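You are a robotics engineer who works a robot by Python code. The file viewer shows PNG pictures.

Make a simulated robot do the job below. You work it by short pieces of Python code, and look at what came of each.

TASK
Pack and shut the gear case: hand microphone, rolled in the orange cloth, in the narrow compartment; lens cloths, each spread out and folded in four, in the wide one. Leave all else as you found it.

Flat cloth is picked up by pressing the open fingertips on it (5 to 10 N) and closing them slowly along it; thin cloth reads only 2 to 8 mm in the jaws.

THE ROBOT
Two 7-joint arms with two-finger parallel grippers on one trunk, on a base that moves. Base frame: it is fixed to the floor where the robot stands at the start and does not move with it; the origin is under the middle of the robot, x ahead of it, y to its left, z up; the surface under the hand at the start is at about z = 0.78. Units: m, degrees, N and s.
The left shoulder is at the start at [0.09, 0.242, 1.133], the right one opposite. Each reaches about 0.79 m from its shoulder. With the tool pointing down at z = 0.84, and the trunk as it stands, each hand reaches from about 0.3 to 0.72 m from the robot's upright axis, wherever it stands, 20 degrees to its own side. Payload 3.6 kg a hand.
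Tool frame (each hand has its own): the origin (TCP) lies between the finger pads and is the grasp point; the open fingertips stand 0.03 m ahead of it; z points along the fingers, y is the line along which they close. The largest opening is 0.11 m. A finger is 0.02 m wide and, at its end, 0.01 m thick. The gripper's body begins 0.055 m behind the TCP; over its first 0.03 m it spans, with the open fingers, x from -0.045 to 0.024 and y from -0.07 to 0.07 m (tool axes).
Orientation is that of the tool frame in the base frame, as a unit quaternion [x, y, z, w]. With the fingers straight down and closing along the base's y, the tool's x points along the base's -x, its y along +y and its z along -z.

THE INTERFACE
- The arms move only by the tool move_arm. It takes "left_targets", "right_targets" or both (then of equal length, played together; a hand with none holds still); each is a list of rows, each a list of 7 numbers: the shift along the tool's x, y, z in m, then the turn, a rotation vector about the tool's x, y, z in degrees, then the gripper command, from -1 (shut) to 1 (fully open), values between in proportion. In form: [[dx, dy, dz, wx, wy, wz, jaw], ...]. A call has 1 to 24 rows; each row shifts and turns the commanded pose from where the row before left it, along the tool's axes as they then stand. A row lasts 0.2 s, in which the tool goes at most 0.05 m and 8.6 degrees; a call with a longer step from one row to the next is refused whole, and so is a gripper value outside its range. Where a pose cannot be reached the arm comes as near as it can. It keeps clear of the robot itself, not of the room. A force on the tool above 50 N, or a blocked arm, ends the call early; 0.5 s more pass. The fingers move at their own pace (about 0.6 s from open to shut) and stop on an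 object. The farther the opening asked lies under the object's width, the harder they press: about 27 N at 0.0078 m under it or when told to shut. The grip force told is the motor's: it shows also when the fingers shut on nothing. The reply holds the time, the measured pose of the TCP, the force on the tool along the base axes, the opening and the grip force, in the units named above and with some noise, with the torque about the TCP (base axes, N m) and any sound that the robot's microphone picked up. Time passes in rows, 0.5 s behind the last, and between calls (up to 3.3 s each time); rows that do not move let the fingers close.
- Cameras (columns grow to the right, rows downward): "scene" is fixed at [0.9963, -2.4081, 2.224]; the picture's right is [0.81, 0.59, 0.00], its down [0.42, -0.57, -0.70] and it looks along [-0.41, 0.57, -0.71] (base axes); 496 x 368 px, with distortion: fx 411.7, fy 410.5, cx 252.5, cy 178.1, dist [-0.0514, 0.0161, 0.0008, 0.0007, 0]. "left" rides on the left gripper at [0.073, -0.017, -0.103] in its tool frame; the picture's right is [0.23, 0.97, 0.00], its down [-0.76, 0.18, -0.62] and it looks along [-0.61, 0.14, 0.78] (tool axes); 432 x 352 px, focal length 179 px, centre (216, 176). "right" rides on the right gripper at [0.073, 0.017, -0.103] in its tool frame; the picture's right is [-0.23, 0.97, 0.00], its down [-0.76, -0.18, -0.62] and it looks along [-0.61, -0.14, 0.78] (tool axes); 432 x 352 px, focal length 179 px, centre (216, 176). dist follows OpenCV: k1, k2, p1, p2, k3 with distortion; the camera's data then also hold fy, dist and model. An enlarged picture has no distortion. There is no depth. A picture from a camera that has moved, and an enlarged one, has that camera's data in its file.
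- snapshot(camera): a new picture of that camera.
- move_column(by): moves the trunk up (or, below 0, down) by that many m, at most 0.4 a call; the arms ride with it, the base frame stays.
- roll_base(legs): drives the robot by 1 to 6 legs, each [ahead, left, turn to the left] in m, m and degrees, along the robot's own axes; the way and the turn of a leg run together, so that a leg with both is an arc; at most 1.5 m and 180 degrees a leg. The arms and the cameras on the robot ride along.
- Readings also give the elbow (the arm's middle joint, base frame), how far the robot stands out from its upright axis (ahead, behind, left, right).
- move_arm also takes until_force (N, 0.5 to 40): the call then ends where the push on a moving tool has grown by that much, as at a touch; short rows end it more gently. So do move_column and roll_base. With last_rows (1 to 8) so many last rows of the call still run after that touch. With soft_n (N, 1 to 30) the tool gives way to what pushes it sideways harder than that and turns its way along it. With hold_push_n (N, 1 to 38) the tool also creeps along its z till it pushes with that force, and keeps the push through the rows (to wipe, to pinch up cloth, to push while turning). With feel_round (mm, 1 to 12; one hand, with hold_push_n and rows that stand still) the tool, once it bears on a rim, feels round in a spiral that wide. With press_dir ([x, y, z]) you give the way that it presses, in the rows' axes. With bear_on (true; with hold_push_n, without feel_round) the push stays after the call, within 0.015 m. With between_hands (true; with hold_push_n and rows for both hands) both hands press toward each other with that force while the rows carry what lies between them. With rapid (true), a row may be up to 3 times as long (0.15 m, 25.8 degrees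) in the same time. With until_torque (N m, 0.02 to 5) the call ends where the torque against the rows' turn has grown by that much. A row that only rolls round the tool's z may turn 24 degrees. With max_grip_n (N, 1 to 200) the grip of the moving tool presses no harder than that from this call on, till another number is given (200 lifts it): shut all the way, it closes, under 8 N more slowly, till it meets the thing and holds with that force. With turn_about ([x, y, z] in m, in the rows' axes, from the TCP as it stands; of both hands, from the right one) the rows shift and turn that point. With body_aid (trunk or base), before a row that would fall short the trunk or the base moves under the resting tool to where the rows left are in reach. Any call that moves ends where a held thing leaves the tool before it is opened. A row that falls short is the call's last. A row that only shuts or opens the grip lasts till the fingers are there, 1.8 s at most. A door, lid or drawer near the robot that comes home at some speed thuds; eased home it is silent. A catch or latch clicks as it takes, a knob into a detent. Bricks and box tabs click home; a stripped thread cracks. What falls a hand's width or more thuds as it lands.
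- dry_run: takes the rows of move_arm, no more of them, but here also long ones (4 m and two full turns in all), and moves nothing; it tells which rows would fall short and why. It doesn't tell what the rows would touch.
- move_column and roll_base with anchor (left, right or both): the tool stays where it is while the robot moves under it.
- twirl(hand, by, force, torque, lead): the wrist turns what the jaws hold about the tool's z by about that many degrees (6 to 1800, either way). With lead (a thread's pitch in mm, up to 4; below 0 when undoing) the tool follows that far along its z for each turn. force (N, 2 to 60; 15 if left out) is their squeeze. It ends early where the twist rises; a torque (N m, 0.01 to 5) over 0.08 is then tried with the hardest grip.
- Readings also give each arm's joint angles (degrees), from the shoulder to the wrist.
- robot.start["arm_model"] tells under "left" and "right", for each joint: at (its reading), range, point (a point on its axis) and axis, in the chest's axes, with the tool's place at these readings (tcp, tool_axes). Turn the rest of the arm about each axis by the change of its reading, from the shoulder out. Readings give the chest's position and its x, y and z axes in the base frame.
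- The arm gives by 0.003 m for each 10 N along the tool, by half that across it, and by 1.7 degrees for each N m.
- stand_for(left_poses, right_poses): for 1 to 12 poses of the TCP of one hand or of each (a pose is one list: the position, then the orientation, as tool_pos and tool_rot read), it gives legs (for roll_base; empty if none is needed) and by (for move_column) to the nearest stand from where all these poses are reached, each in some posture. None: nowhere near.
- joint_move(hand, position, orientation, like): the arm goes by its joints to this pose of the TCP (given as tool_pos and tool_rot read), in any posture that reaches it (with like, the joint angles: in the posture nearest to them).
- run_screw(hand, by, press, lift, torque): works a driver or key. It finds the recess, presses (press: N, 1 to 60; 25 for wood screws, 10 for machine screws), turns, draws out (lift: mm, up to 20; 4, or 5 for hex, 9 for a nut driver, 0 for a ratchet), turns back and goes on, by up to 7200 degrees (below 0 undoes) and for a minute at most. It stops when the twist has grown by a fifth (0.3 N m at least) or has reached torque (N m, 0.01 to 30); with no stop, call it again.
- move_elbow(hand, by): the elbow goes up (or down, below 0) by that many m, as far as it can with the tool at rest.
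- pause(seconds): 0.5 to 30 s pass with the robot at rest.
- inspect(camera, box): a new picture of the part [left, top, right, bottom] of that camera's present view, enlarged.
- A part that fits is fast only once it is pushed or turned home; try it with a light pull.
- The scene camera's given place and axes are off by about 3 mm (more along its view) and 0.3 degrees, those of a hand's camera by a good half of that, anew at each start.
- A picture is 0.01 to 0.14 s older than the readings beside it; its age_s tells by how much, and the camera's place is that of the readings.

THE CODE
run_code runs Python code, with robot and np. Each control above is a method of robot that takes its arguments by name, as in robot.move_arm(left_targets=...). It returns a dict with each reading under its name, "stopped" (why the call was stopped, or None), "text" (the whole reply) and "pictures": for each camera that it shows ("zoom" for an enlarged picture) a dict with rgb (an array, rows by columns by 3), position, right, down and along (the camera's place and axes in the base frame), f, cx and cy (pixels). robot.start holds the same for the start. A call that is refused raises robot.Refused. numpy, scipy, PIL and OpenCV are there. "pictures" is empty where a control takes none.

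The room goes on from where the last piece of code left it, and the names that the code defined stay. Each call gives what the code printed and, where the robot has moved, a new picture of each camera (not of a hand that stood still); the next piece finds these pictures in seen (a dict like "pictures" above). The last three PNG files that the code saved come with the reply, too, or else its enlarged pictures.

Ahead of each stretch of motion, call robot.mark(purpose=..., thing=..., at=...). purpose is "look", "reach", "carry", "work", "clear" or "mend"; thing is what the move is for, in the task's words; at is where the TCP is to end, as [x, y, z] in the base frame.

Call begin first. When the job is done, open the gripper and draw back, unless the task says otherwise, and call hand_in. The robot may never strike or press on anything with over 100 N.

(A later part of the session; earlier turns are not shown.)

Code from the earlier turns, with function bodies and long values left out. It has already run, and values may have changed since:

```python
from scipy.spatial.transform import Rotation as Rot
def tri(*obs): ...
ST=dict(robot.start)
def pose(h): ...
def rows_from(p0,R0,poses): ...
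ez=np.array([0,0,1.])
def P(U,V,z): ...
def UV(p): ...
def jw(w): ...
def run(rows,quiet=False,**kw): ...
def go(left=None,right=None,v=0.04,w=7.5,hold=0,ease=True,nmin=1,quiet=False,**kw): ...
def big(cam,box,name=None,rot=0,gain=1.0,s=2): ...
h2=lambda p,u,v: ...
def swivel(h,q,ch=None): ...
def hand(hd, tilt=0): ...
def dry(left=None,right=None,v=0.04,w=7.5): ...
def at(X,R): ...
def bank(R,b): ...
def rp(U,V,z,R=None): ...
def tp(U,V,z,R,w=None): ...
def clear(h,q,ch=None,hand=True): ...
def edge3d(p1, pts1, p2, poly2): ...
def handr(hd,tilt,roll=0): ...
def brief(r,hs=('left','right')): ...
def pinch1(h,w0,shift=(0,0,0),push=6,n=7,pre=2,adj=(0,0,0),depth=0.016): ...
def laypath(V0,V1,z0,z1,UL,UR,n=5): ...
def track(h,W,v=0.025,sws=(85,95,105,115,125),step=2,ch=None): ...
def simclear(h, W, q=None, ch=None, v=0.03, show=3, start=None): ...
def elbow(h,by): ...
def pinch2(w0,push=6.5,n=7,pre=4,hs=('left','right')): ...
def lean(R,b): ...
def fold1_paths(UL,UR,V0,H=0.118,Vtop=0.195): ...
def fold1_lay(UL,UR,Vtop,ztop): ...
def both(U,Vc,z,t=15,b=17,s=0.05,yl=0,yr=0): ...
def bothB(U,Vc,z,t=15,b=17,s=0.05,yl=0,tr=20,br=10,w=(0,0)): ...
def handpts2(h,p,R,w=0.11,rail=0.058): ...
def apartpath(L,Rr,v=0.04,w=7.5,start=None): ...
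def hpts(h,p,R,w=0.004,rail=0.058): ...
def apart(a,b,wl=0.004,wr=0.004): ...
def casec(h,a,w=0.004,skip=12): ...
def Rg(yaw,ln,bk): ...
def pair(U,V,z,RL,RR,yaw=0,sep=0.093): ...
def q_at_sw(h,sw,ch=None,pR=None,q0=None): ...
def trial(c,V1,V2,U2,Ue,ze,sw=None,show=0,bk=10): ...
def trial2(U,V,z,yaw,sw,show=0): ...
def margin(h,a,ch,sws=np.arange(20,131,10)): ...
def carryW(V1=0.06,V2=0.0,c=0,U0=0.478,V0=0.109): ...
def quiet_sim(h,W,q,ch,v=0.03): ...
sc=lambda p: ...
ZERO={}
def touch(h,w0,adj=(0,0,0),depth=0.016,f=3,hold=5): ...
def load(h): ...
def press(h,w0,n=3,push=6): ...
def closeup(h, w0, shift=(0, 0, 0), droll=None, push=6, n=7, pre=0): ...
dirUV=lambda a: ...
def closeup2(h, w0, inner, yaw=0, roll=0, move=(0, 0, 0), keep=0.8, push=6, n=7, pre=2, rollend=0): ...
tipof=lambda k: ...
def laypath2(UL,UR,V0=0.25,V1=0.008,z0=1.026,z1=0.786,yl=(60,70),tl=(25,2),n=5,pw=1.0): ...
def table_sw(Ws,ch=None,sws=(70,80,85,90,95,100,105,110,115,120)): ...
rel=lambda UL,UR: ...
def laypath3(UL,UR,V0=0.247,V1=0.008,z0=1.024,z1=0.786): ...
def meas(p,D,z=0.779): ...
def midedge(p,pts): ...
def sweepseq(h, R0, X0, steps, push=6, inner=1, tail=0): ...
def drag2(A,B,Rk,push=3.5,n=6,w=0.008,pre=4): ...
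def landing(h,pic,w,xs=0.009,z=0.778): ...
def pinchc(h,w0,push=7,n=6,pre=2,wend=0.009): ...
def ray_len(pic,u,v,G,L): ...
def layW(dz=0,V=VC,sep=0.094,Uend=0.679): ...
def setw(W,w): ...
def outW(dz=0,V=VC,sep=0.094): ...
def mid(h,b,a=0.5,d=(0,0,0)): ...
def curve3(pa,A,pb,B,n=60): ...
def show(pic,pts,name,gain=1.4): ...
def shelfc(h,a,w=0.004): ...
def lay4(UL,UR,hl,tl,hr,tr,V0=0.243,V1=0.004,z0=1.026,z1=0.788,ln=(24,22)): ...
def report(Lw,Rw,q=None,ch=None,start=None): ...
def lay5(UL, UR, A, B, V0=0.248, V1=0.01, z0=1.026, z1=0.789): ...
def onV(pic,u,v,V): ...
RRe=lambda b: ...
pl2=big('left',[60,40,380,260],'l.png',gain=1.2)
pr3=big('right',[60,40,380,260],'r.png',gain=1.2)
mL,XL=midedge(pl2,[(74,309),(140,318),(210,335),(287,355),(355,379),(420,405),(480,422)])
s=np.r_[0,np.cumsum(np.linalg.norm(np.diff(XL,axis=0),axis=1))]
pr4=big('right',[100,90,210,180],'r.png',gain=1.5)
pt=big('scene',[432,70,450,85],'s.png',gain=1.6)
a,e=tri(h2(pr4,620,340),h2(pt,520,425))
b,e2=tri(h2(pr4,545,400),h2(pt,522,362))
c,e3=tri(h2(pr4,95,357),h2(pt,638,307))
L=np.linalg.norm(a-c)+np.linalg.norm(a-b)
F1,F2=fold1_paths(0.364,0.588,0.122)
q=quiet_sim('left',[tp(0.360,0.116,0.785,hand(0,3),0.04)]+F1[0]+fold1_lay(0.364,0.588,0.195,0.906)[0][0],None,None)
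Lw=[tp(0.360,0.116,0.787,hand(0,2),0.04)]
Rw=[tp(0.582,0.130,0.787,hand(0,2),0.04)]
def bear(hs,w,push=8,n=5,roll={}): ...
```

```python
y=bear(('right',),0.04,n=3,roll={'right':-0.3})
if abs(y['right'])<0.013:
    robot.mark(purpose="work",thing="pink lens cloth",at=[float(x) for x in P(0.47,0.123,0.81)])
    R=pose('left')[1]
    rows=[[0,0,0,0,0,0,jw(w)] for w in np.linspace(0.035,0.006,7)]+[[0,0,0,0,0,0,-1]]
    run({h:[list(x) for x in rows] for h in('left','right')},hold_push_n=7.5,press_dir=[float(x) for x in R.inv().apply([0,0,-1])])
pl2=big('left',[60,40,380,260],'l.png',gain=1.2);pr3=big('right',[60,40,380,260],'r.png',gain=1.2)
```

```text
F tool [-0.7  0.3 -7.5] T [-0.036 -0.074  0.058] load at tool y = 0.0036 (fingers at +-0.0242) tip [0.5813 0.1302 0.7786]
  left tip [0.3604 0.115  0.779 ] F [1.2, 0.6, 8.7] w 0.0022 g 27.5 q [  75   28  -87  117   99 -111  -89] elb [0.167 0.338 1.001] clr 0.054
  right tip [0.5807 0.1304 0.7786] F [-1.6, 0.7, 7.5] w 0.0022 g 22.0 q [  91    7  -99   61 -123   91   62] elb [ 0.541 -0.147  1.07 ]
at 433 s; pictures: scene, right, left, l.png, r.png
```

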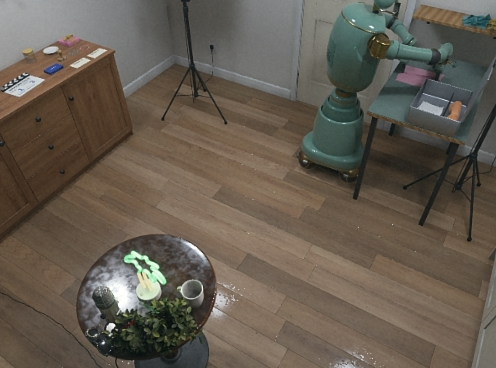

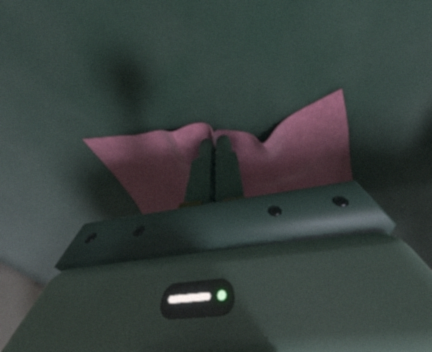

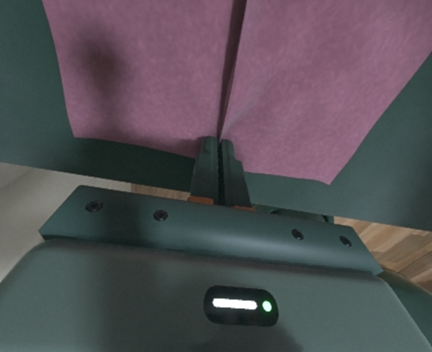

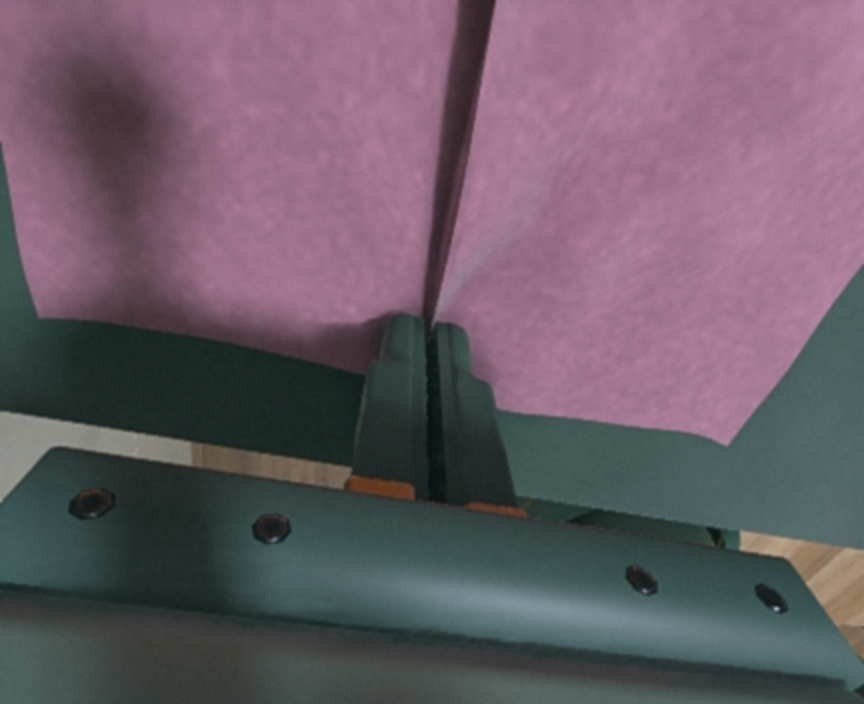

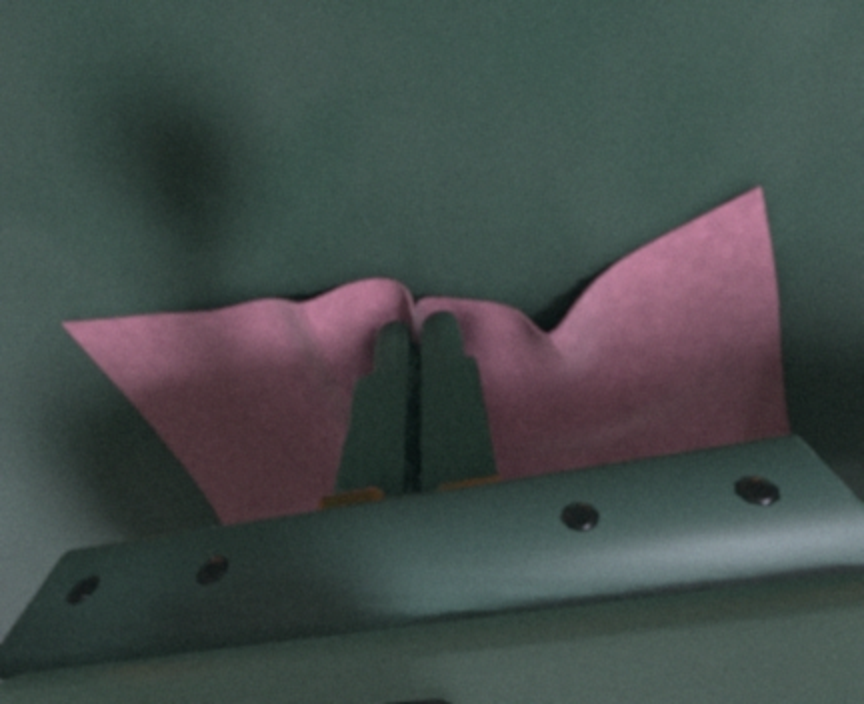

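```python
def fold1(UL,UR,VL,VR,tl=(8,14,15),tr=(3,5,5),bl=13,br=20,Vtop=0.195,ztop=0.906):
    z0=0.778;out=[]
    for U,V0,t,bm in((UL,VL,tl,bl),(UR,VR,tr,br)):
        up=[tp(U,V,z,lean(hand(0,tt),b*bm),0) for V,z,b,tt in[(V0+0.012,z0+0.04,0.1,t[0]),((V0+Vtop)/2+0.008,z0+0.09,0.35,t[1]),(Vtop,ztop,0.55,t[2])]]
        dn=[tp(U,V,z,lean(hand(0,t[2]),b*bm),0) for V,z,b in[(Vtop-0.03,ztop-0.019,0.62),(Vtop-0.072,ztop-0.055,0.8),(Vtop-0.11,ztop-0.09,0.93),(Vtop-0.137,0.792,1)]]
        rl=[tp(U,Vtop-0.141,0.791,lean(hand(0,t[2]),bm),0.012),tp(U,Vtop-0.16,0.792,lean(hand(0,t[2]),bm*0.8),0.016)]
        out.append((up,dn,rl))
    return out
for tl,bl in(((8,14,15),13),((10,18,20),13),((10,18,22),6),((10,18,22),0),((12,22,26),8)):
    FL_,FR_=fold1(0.363,0.585,0.115,0.130,tl=tl,bl=bl)
    print(tl,bl,quiet_sim('left',FL_[0],None,None)[0],'|',quiet_sim('left',FL_[0]+FL_[1]+FL_[2],None,None)[0])
print(swivel('left',ST['left_joint angles']),min(casec('right',a,0.016) for a in FR_[1]+FR_[2]))
```

```text
(8, 14, 15) 13 left min clearance 12 mm max err 0.000 end swivel 95 | left min clearance 12 mm max err 0.000 end swivel 107
(10, 18, 20) 13 left min clearance 5 mm max err 0.000 end swivel 93 | left min clearance 6 mm max err 0.000 end swivel 104
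(10, 18, 22) 6 left min clearance -0 mm max err 0.000 end swivel 89 | left min clearance 1 mm max err 0.000 end swivel 97
(10, 18, 22) 0 left min clearance -3 mm max err 0.000 end swivel 87 | left min clearance -1 mm max err 0.000 end swivel 93
(12, 22, 26) 8 left min clearance -3 mm max err 0.000 end swivel 88 | left min clearance -1 mm max err 0.000 end swivel 96
93.95216940082852 0.02012536545201543
at 433 s; pictures: none, as the robot has not moved
```

```python
FL_,FR_=fold1(0.363,0.585,0.115,0.130)
simclear('left',FL_[0]+FL_[1],show=1)
for tl,bl in(((8,14,15),13),((3,4,4),13),((2,2,2),5),((0,-2,-4),8)):
    FL_,FR_=fold1(0.363,0.585,0.115,0.130,tl=tl,bl=bl)
    for sw in(None,85,75,65):
        q=None if sw is None else q_at_sw('left',sw)[0]
        print(tl,bl,sw,quiet_sim('left',FL_[0]+FL_[1]+FL_[2],q,None)[0])
```

```text
0 [0.36 0.12 0.82] err0.000 sw94 clr48 [  76   29  -87  120   99 -111  -88] [0.16 0.34 1.01]
   1 [0.36 0.13 0.85] err0.000 sw95 clr38 [  79   31  -85  124   99 -112  -86] [0.16 0.35 1.02]
   2 [0.36 0.14 0.87] err0.000 sw95 clr28 [  81   34  -84  128  100 -113  -85] [0.15 0.36 1.04]
   3 [0.36 0.16 0.89] err0.000 sw95 clr17 [  84   37  -82  130  101 -114  -86] [0.14 0.37 1.05]
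   4 [0.36 0.18 0.92] err0.000 sw95 clr12 [  87   40  -80  131  105 -115  -88] [0.12 0.38 1.07]
   5 [0.36 0.19 0.93] err0.000 sw95 clr13 [  89   42  -80  131  107 -116  -89] [0.12 0.39 1.08]
   6 [0.36 0.17 0.92] err0.000 sw98 clr18 [  89   37  -83  132  104 -117  -83] [0.14 0.38 1.07]
   7 [0.36 0.14 0.9 ] err0.000 sw101 clr27 [  88   33  -86  132  101 -118  -78] [0.16 0.36 1.07]
   8 [0.36 0.12 0.88] err0.000 sw103 clr38 [  87   29  -90  132   99 -120  -73] [0.18 0.35 1.06]
   9 [0.36 0.1  0.87] err0.000 sw105 clr39 [  85   24  -93  130   96 -121  -68] [0.2  0.34 1.04]
   10 [0.36 0.08 0.85] err0.000 sw106 clr41 [  83   20  -96  129   94 -122  -65] [0.21 0.32 1.03]
   11 [0.36 0.06 0.83] err0.000 sw107 clr44 [  82   15  -99  126   91 -123  -62] [0.22 0.3  1.02]
   12 [0.36 0.05 0.82] err0.000 sw107 clr44 [  80   13 -100  125   90 -124  -60] [0.23 0.29 1.01]
left min clearance 12 mm max err 0.000 end swivel 107
(8, 14, 15) 13 None left min clearance 12 mm max err 0.000 end swivel 107
(8, 14, 15) 13 85 left min clearance 13 mm max err 0.000 end swivel 98
(8, 14, 15) 13 75 left min clearance 26 mm max err 0.000 end swivel 93
(8, 14, 15) 13 65 left min clearance 27 mm max err 0.000 end swivel 93
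(3, 4, 4) 13 None left min clearance 10 mm max err 0.000 end swivel 110
(3, 4, 4) 13 85 left min clearance 10 mm max err 0.000 end swivel 102
(3, 4, 4) 13 75 left min clearance 12 mm max err 0.000 end swivel 96
(3, 4, 4) 13 65 left min clearance 12 mm max err 0.000 end swivel 96
(2, 2, 2) 5 None left min clearance 1 mm max err 0.000 end swivel 105
(2, 2, 2) 5 85 left min clearance 2 mm max err 0.000 end swivel 96
(2, 2, 2) 5 75 left min clearance 4 mm max err 0.000 end swivel 88
(2, 2, 2) 5 65 left min clearance 4 mm max err 0.000 end swivel 88
(0, -2, -4) 8 None left min clearance -7 mm max err 0.000 end swivel 108
(0, -2, -4) 8 85 left min clearance -9 mm max err 0.000 end swivel 100
(0, -2, -4) 8 75 left min clearance -8 mm max err 0.000 end swivel 95
(0, -2, -4) 8 65 left min clearance -8 mm max err 0.000 end swivel 95
at 433 s; pictures: none, as the robot has not moved
```

```python
def fold1(UL,UR,VL,VR,tl=(7,11,12,14),tr=(3,5,5,5),bl=(5,12,16,13),br=(2,7,11,20),Vtop=0.195,ztop=0.906):
    z0=0.778;out=[]
    for U,V0,t,b in((UL,VL,tl,bl),(UR,VR,tr,br)):
        f=lambda V,z,tt,bb,w=0:tp(U,V,z,lean(hand(0,tt),bb),w)
        up=[f(V0+0.012,z0+0.04,t[0],b[0]),f((V0+Vtop)/2+0.008,z0+0.09,t[1],b[1]),f(Vtop,ztop,t[2],b[2])]
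        dn=[f(V,z,t[2]+(t[3]-t[2])*a,b[2]+(b[3]-b[2])*a) for V,z,a in[(Vtop-0.03,ztop-0.019,0.2),(Vtop-0.072,ztop-0.055,0.55),(Vtop-0.11,ztop-0.09,0.85),(Vtop-0.137,0.792,1)]]
        rl=[f(Vtop-0.141,0.791,t[3],b[3],0.012),f(Vtop-0.16,0.792,t[3],b[3]*0.7,0.016)]
        out.append((up,dn,rl))
    return out
for tl,bl,Vt in(((7,11,12,14),(5,12,16,13),0.195),((7,11,12,16),(7,16,22,10),0.195),((5,8,9,16),(7,16,22,10),0.195),((7,11,12,16),(6,14,18,10),0.187),((5,8,9,16),(8,19,26,10),0.19)):
    FL_,FR_=fold1(0.363,0.585,0.115,0.130,tl=tl,bl=bl,Vtop=Vt)
    print(tl,bl,Vt,quiet_sim('left',FL_[0],None,None)[0],'|',quiet_sim('left',FL_[0]+FL_[1]+FL_[2],None,None)[0],'%.3f'%min(casec('right',a,0.016) for a in FR_[1]+FR_[2]))
```

```text
(7, 11, 12, 14) (5, 12, 16, 13) 0.195 left min clearance 28 mm max err 0.000 end swivel 105 | left min clearance 28 mm max err 0.000 end swivel 106 0.024
(7, 11, 12, 16) (7, 16, 22, 10) 0.195 left min clearance 27 mm max err 0.000 end swivel 111 | left min clearance 27 mm max err 0.000 end swivel 103 0.024
(5, 8, 9, 16) (7, 16, 22, 10) 0.195 left min clearance 21 mm max err 0.000 end swivel 112 | left min clearance 21 mm max err 0.000 end swivel 104 0.024
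(7, 11, 12, 16) (6, 14, 18, 10) 0.187 left min clearance 28 mm max err 0.000 end swivel 108 | left min clearance 28 mm max err 0.000 end swivel 104 0.016
(5, 8, 9, 16) (8, 19, 26, 10) 0.19 left min clearance 21 mm max err 0.000 end swivel 117 | left min clearance 18 mm max err 0.000 end swivel 104 0.019
at 433 s; pictures: none, as the robot has not moved
```

```python
FL_,FR_=fold1(0.363,0.585,0.115,0.130)
if dry(FL_[0]+FL_[1],FR_[0]+FR_[1]):
    robot.mark(purpose="work",thing="pink lens cloth",at=[float(x) for x in P(0.474,0.058,0.82)])
    go(FL_[0],FR_[0],v=0.018)
    print(quiet_sim('left',FL_[1]+FL_[2],None,None)[0])
    pl2=big('left',[60,0,380,260],'l.png',gain=1.2);pr3=big('right',[100,60,340,240],'r.png',gain=1.2);pt=big('scene',[395,40,465,95],'s.png',gain=1.3)
```

```text
left tip [0.3634 0.1957 0.9036] F [2.6, 0.5, -0.3] w 0.0022 g 26.5 q [  97   36  -89  130  110 -123  -79] elb [0.154 0.375 1.106] clr 0.028
  right tip [0.5848 0.1956 0.9025] F [-2.7, 0.0, 0.1] w 0.0022 g 22.3 q [ 102    5  -92   63 -121   92   65] elb [ 0.54  -0.136  1.129] 
left min clearance 25 mm max err 0.000 end swivel 107
at 437 s; pictures: scene, right, left, l.png, r.png, s.png
```

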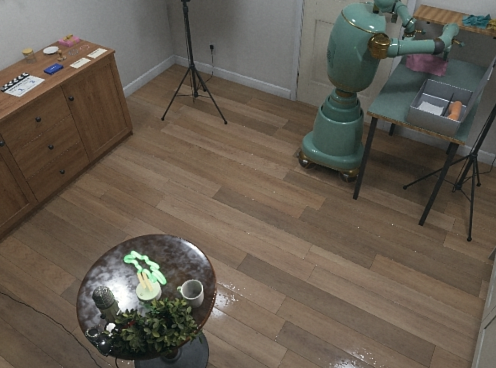

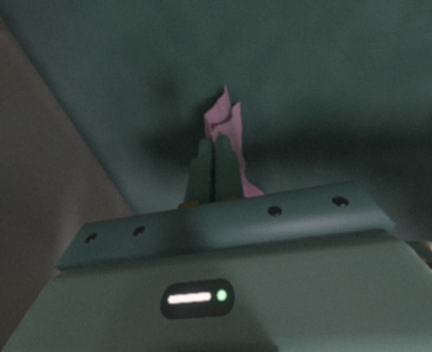

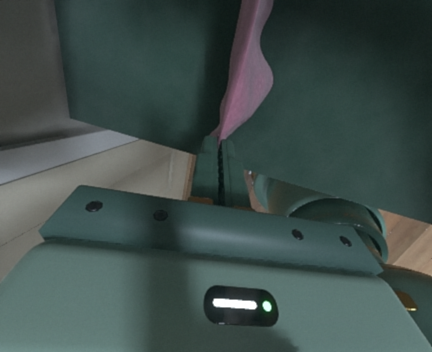

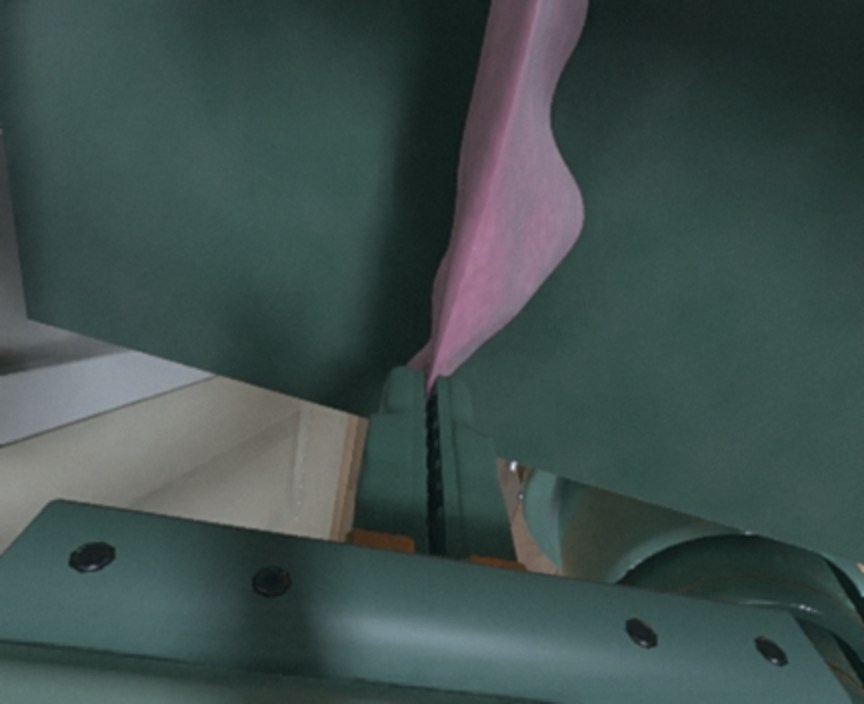

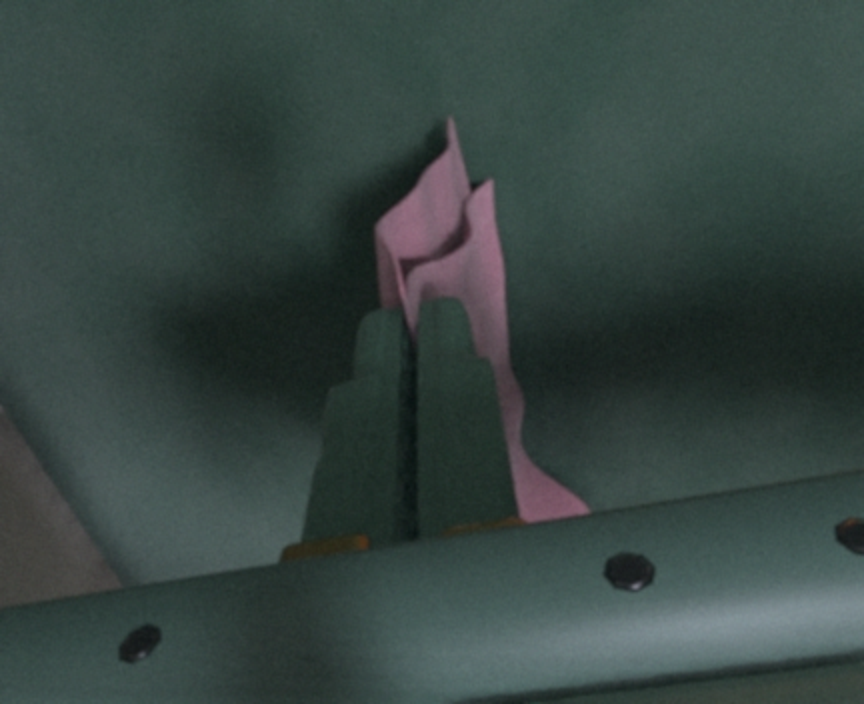

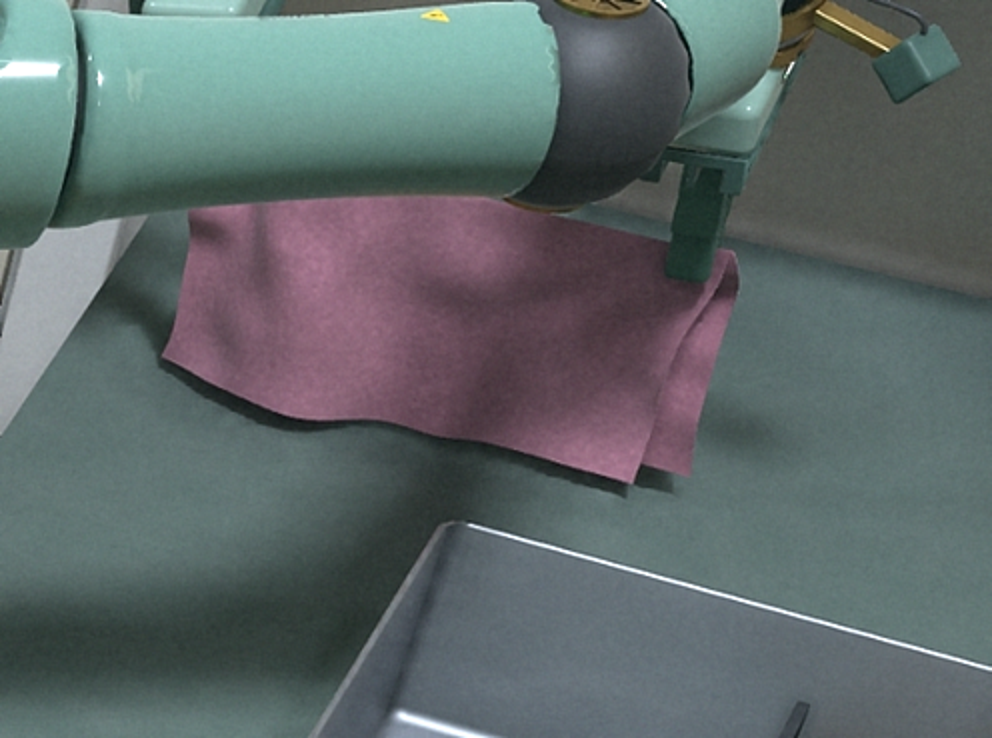

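```python
for a,b in(((632,484),(492,180)),((692,475),(451,118))): X,e=tri(h2(pt,*a),h2(pr3,*b));print(np.round(UV(X),3),e)
print(np.round(onV(pt,162,356,0.192),3))
FL_,FR_=fold1(0.364,0.584,0.115,0.130,ztop=0.903)
if dry(FL_[1]+FL_[2],FR_[1]+FR_[2]):
    go(FL_[1],FR_[1],v=0.018)
    pl2=big('left',[0,0,340,260],'l.png',gain=1.2);pr3=big('right',[0,40,300,260],'r.png',gain=1.2);pt=big('scene',[395,45,465,100],'s.png',gain=1.3)
```

```text
[0.592 0.19  0.785] [0.0001, 0.0001]
[0.617 0.2   0.792] [0.0004, 0.0004]
[0.352 0.192 0.788]
  left tip [0.3632 0.0576 0.7909] F [1.8, 0.2, 0.1] w 0.0022 g 27.1 q [  81   13 -100  124   92 -123  -60] elb [0.233 0.288 1.016] clr 0.040
  right tip [0.5846 0.057  0.7913] F [-1.7, 0.1, 0.4] w 0.0022 g 22.4 q [  85   36  -93  101 -135   73   83] elb [ 0.583 -0.302  1.053]
at 440 s; pictures: scene, right, left, l.png, r.png, s.png
```

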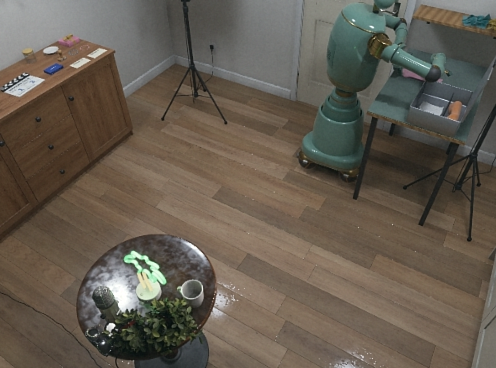

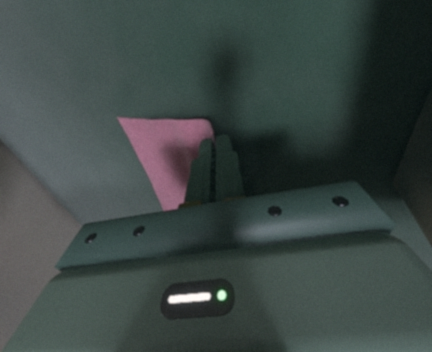

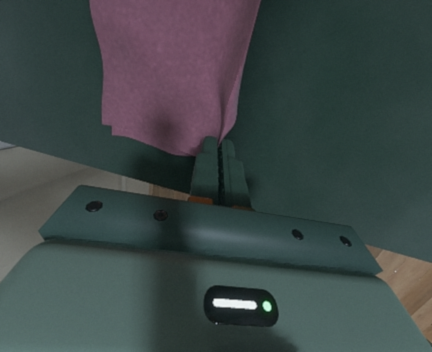

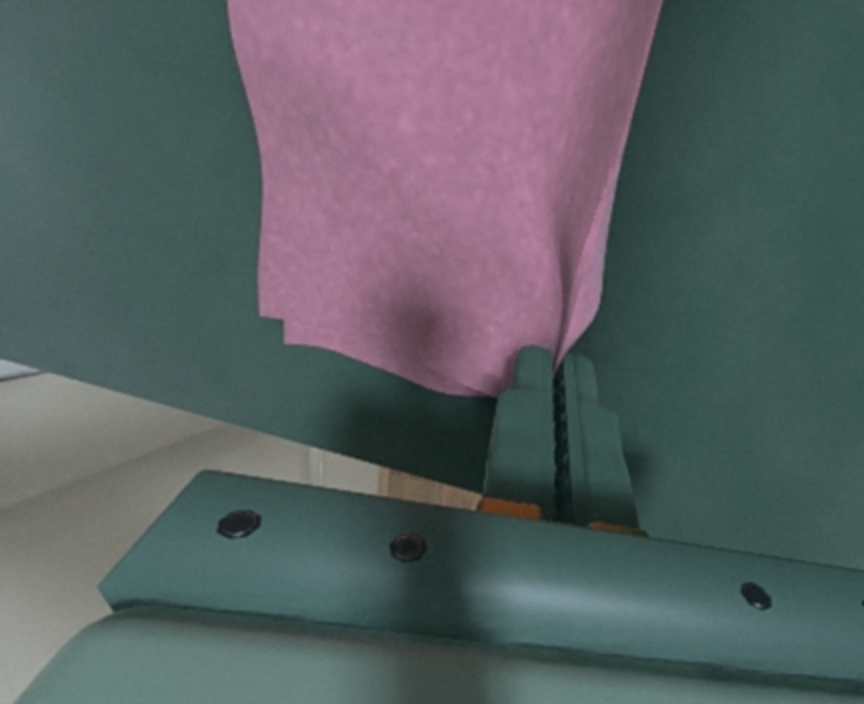

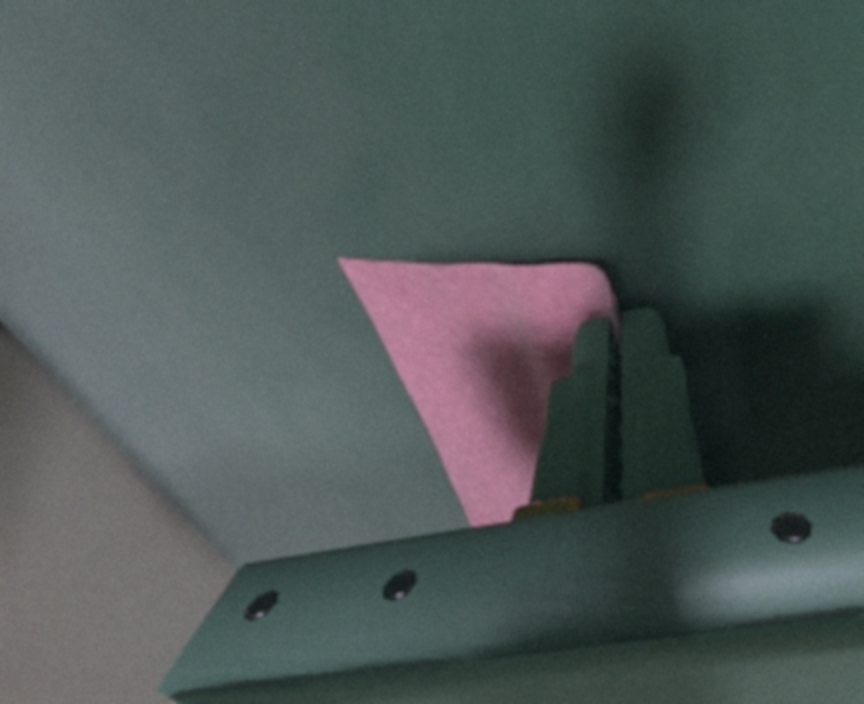

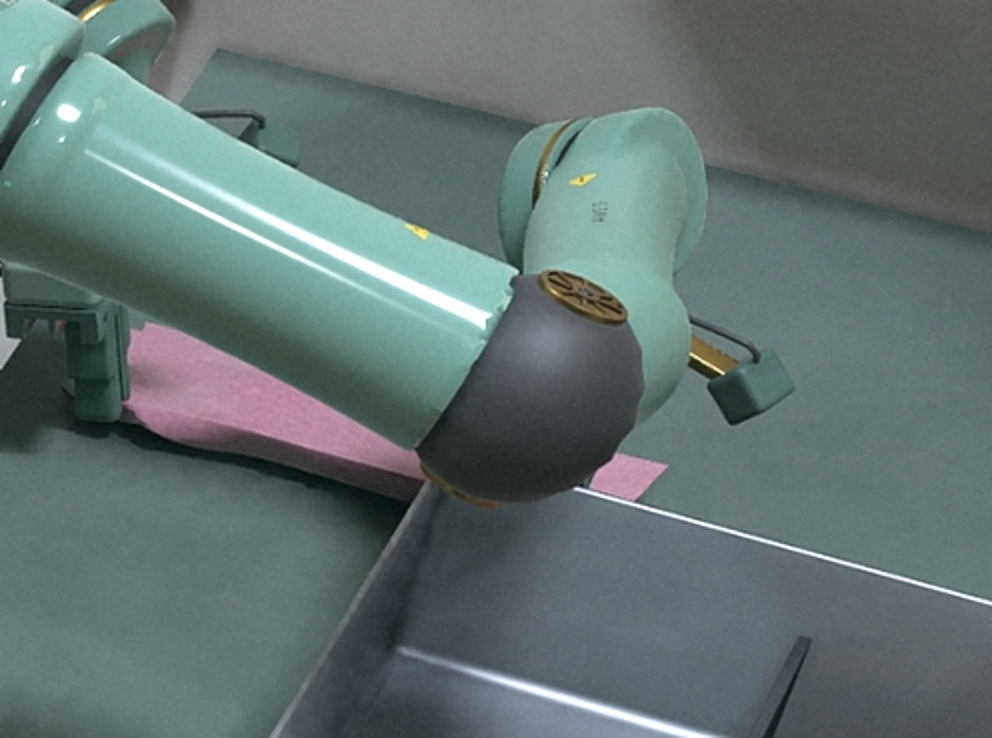

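```python
pl4=big('left',[60,0,170,150],'l.png',gain=1.7);pr4=big('right',[100,100,230,220],'r.png',gain=1.7)
meas(pl2,{'low':(260,317),'top':(284,343),'e':(262,160),'e2':(229,5)});meas(pr3,{'topR':(338,257),'e':(470,525)})
```

```text
low [0.351 0.173 0.779];  top [0.344 0.163 0.779];  e [0.405 0.17  0.779];  e2 [0.444 0.179 0.779];
  topR [0.619 0.168 0.779];  e [0.48  0.174 0.779];
at 440 s; pictures: l.png, r.png
```

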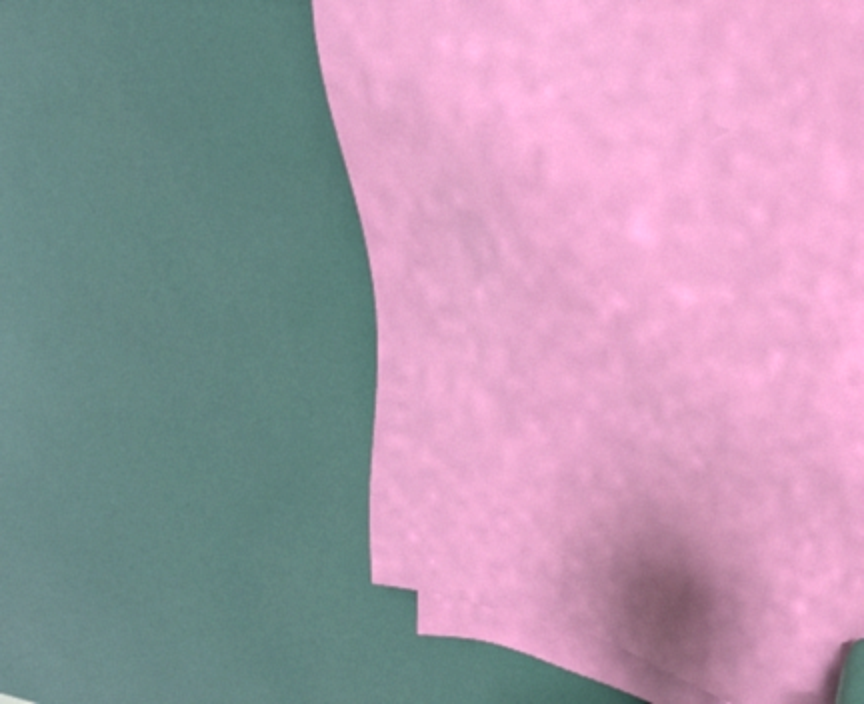

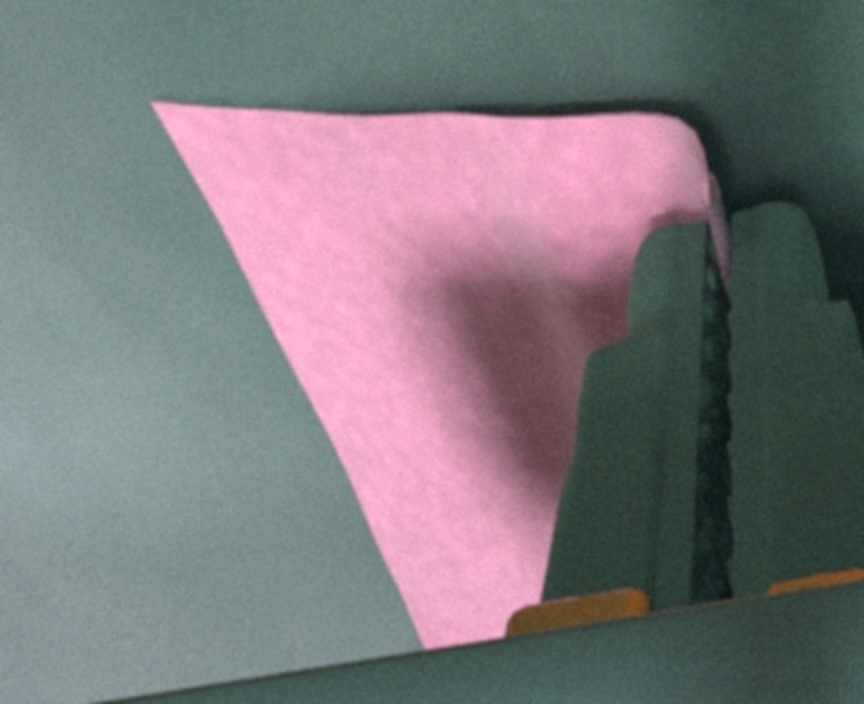

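```python
f=lambda U,V,z,t,b,w=0:tp(U,V,z,lean(hand(0,t),b),w)
Lw=[f(0.364,0.034,0.791,14,13)];Rw=[f(0.583,0.032,0.791,6,8)]
print(casec('right',Rw[0]),quiet_sim('left',Lw,None,None)[0])
if dry(Lw,Rw):
    go(Lw,Rw,v=0.008,w=4)
    pl4=big('left',[40,0,250,180],'l.png',gain=1.5);pr4=big('right',[60,80,250,230],'r.png',gain=1.5);pt=big('scene',[395,45,465,100],'s.png',gain=1.3)
```

```text
0.03270508242591064 left min clearance 33 mm max err 0.000 end swivel 109
  left tip [0.3634 0.0341 0.7913] F [0.7, -0.3, 0.4] w 0.0022 g 27.1 q [  82    8 -102  122   93 -124  -56] elb [0.25  0.269 1.017] clr 0.031
  right tip [0.583  0.0319 0.791 ] F [-1.1, 0.3, 0.4] w 0.0022 g 22.0 q [  91   33  -98   99 -134   84   79] elb [ 0.586 -0.28   1.074]
at 442 s; pictures: scene, right, left, l.png, r.png, s.png
```

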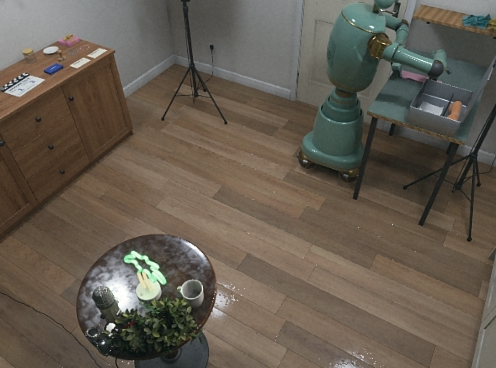

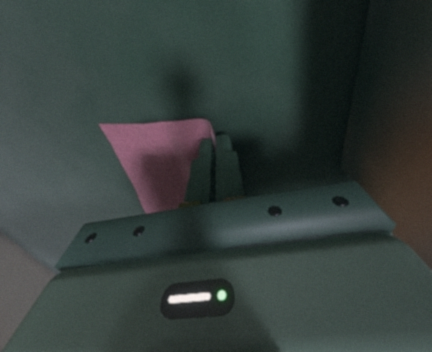

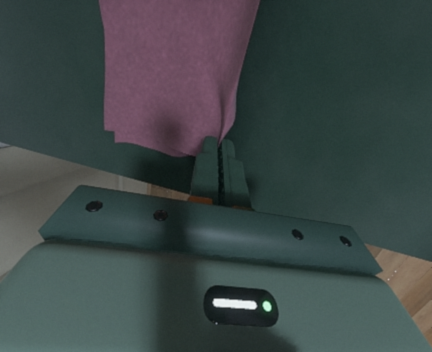

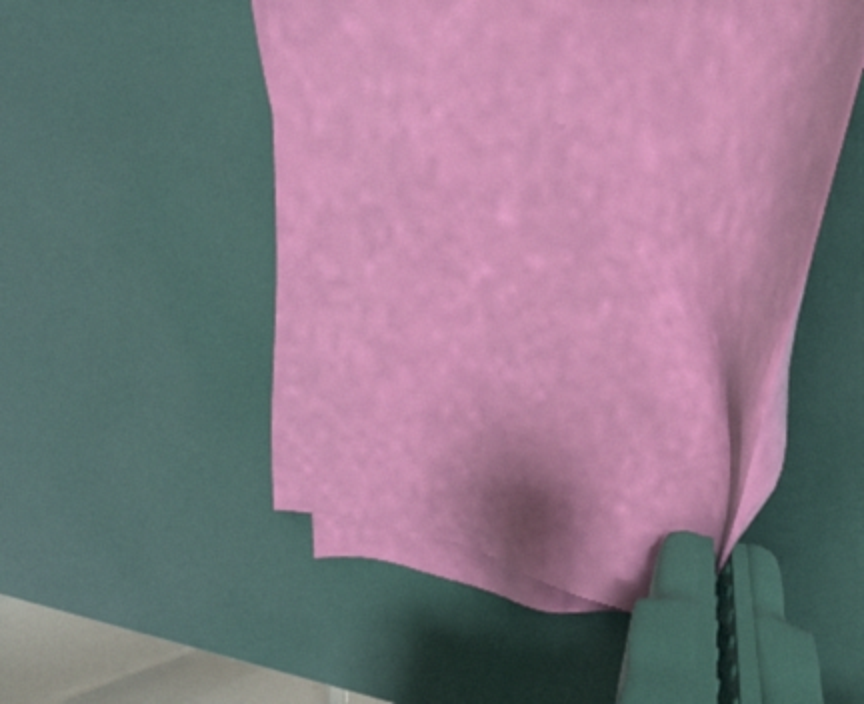

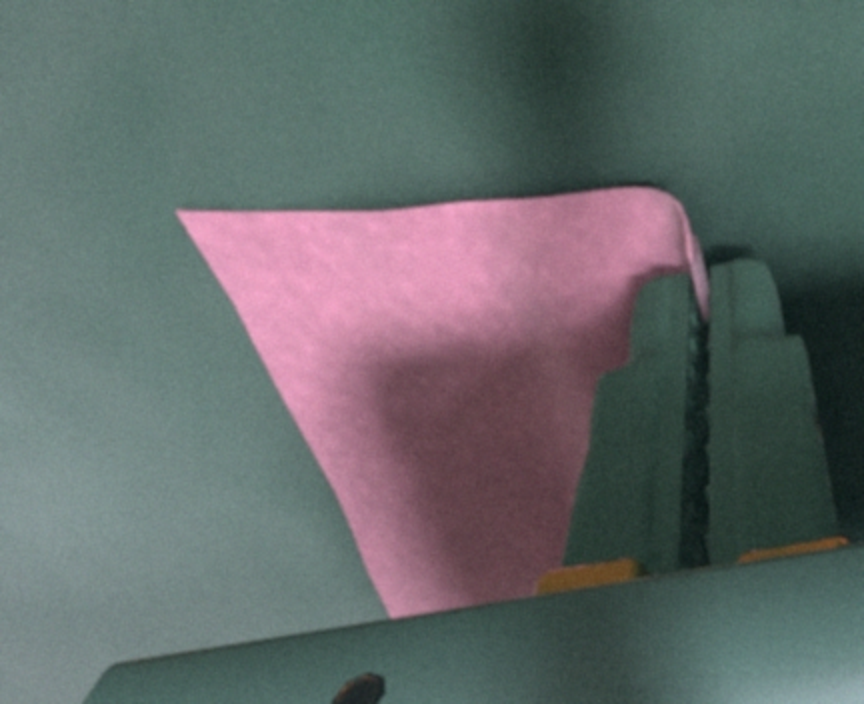

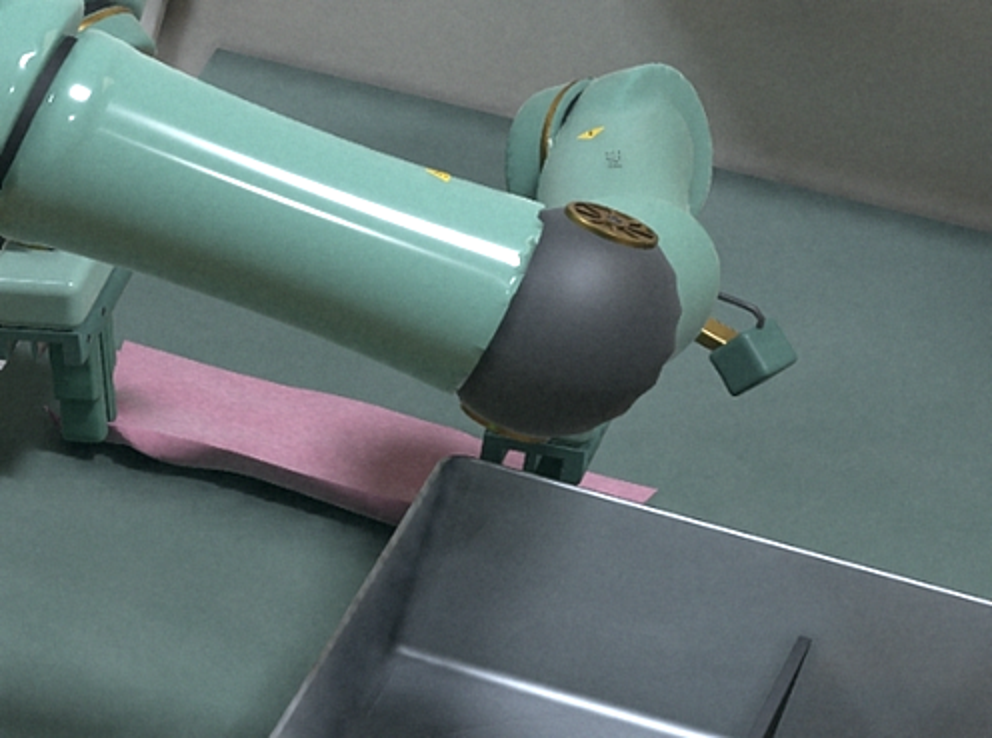

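```python
Lw=[f(0.364,0.031,0.790,13,9,0.012),f(0.368,0.035,0.789,8,-4,0.042)];Rw=[f(0.583,0.029,0.790,6,6,0.012),f(0.580,0.033,0.789,5,-4,0.042)]
s,_=quiet_sim('left',Lw+[f(0.36,0.015,0.78,8,-4)],None,None);print(s,casec('right',f(0.572,0.013,0.78,5,-4),0.042))
if float(s.split()[3])>=19 and dry(Lw,Rw):
    go(Lw,Rw,v=0.008,w=4)
    pl4=big('left',[40,20,280,200],'l.png',gain=1.5);pr4=big('right',[60,80,270,230],'r.png',gain=1.5);pt=big('scene',[395,45,465,100],'s.png',gain=1.3)
```

```text
left min clearance 39 mm max err 0.000 end swivel 96 0.03391426967538166
  left tip [0.3683 0.0351 0.7889] F [-0.3, 0.2, 0.0] w 0.042 g 0.1 q [  74   19  -89  121   92 -108  -78] elb [0.2   0.305 0.989] clr 0.070
  right tip [0.5803 0.0331 0.7898] F [-0.5, 0.0, 0.2] w 0.0423 g 0.0 q [  95   24 -103   89 -129   95   72] elb [ 0.58  -0.229  1.088]
at 444 s; pictures: scene, right, left, l.png, r.png, s.png
```

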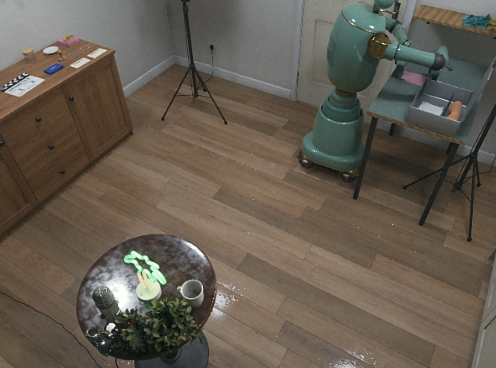

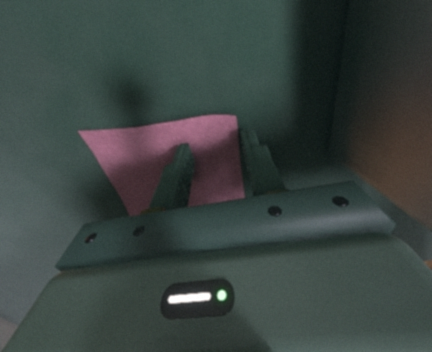

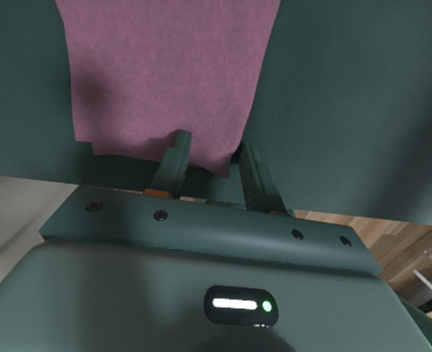

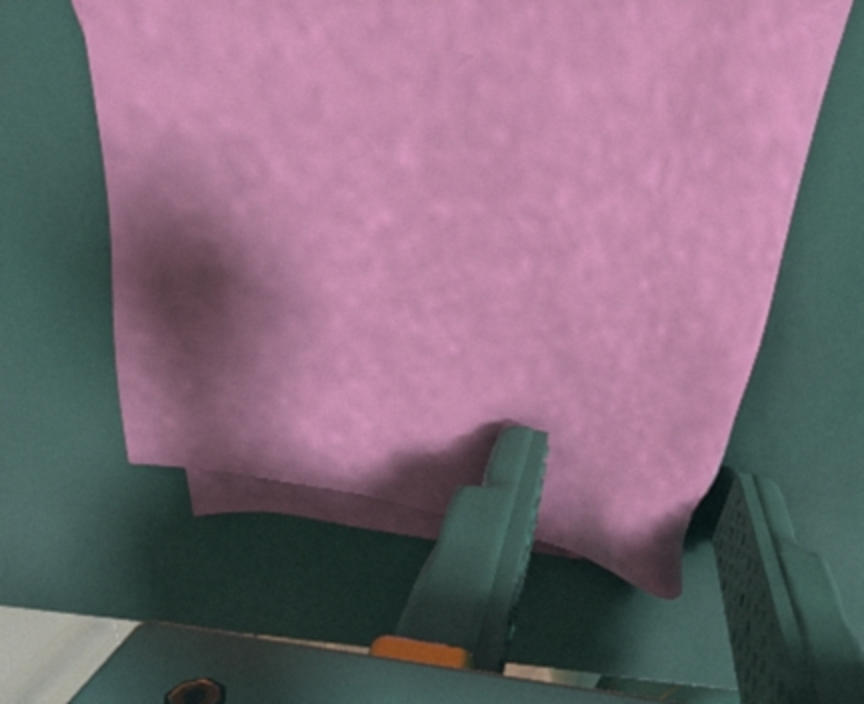

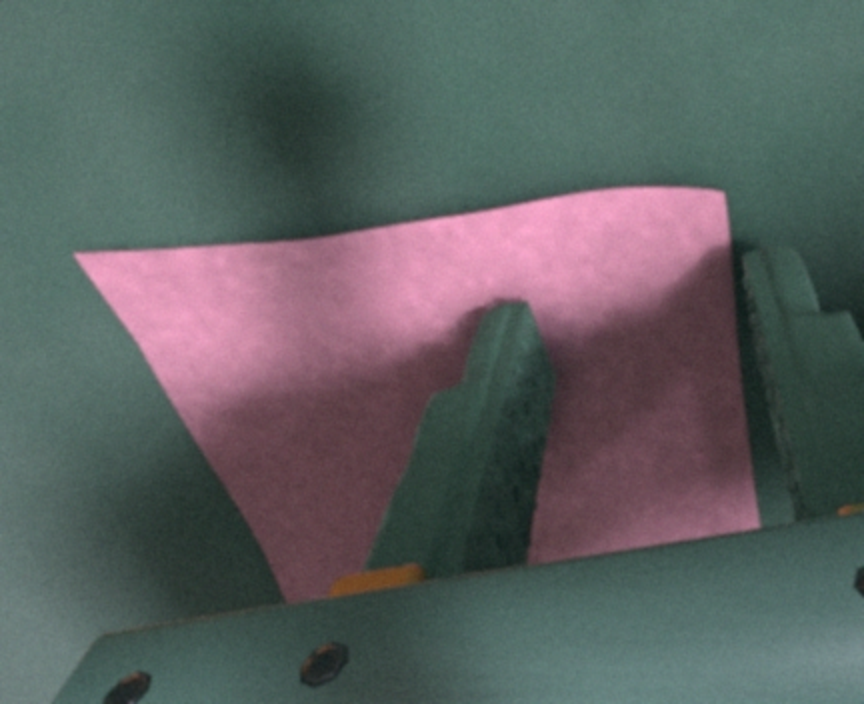

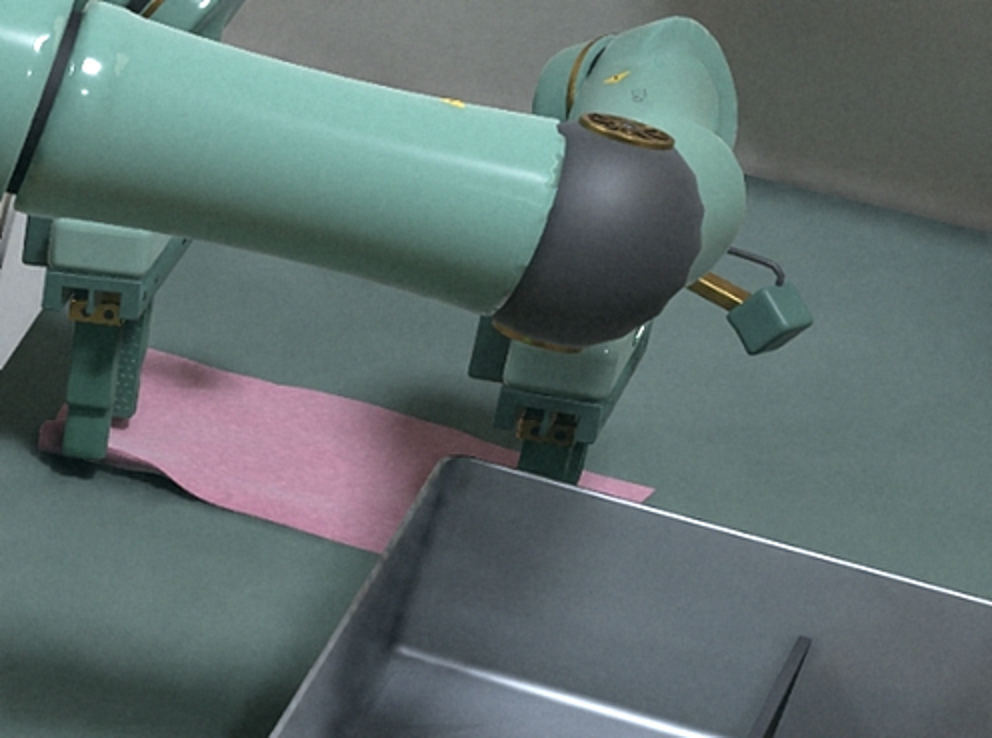

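```python
meas(pl4,{'top':(128,462),'low':(195,516),'kink':(85,35),'spine':(676,598,0.785),'sp2':(760,340,0.781),'sp3':(850,5,0.781)})
meas(pr4,{'topR':(74,253),'e':(240,510),'e2':(285,600),'spR':(726,192,0.785),'sp':(760,525,0.781)})
meas(pt,{'a':(148,348),'b':(280,386),'c':(345,397),'d':(420,420),'e':(520,452),'f':(655,489)})
pt2=big('scene',[408,68,434,84],'s.png',gain=1.8);pl5=big('left',[30,0,110,65],'l.png',gain=1.7)
```

```text
top [0.347 0.149 0.779];  low [0.336 0.136 0.779];  kink [0.425 0.144 0.779];  spine [0.336 0.016 0.785];  sp2 [0.404 0.014 0.781];  sp3 [0.462 0.016 0.781];
  topR [0.618 0.143 0.779];  e [0.55  0.144 0.779];  e2 [0.518 0.148 0.779];  spR [0.6   0.012 0.785];  sp [0.512 0.017 0.781];
  a [0.36  0.147 0.779];  b [0.429 0.143 0.779];  c [0.461 0.149 0.779];  d [0.499 0.146 0.779];  e [0.551 0.14  0.779];  f [0.617 0.138 0.779];
at 444 s; pictures: s.png, l.png
```

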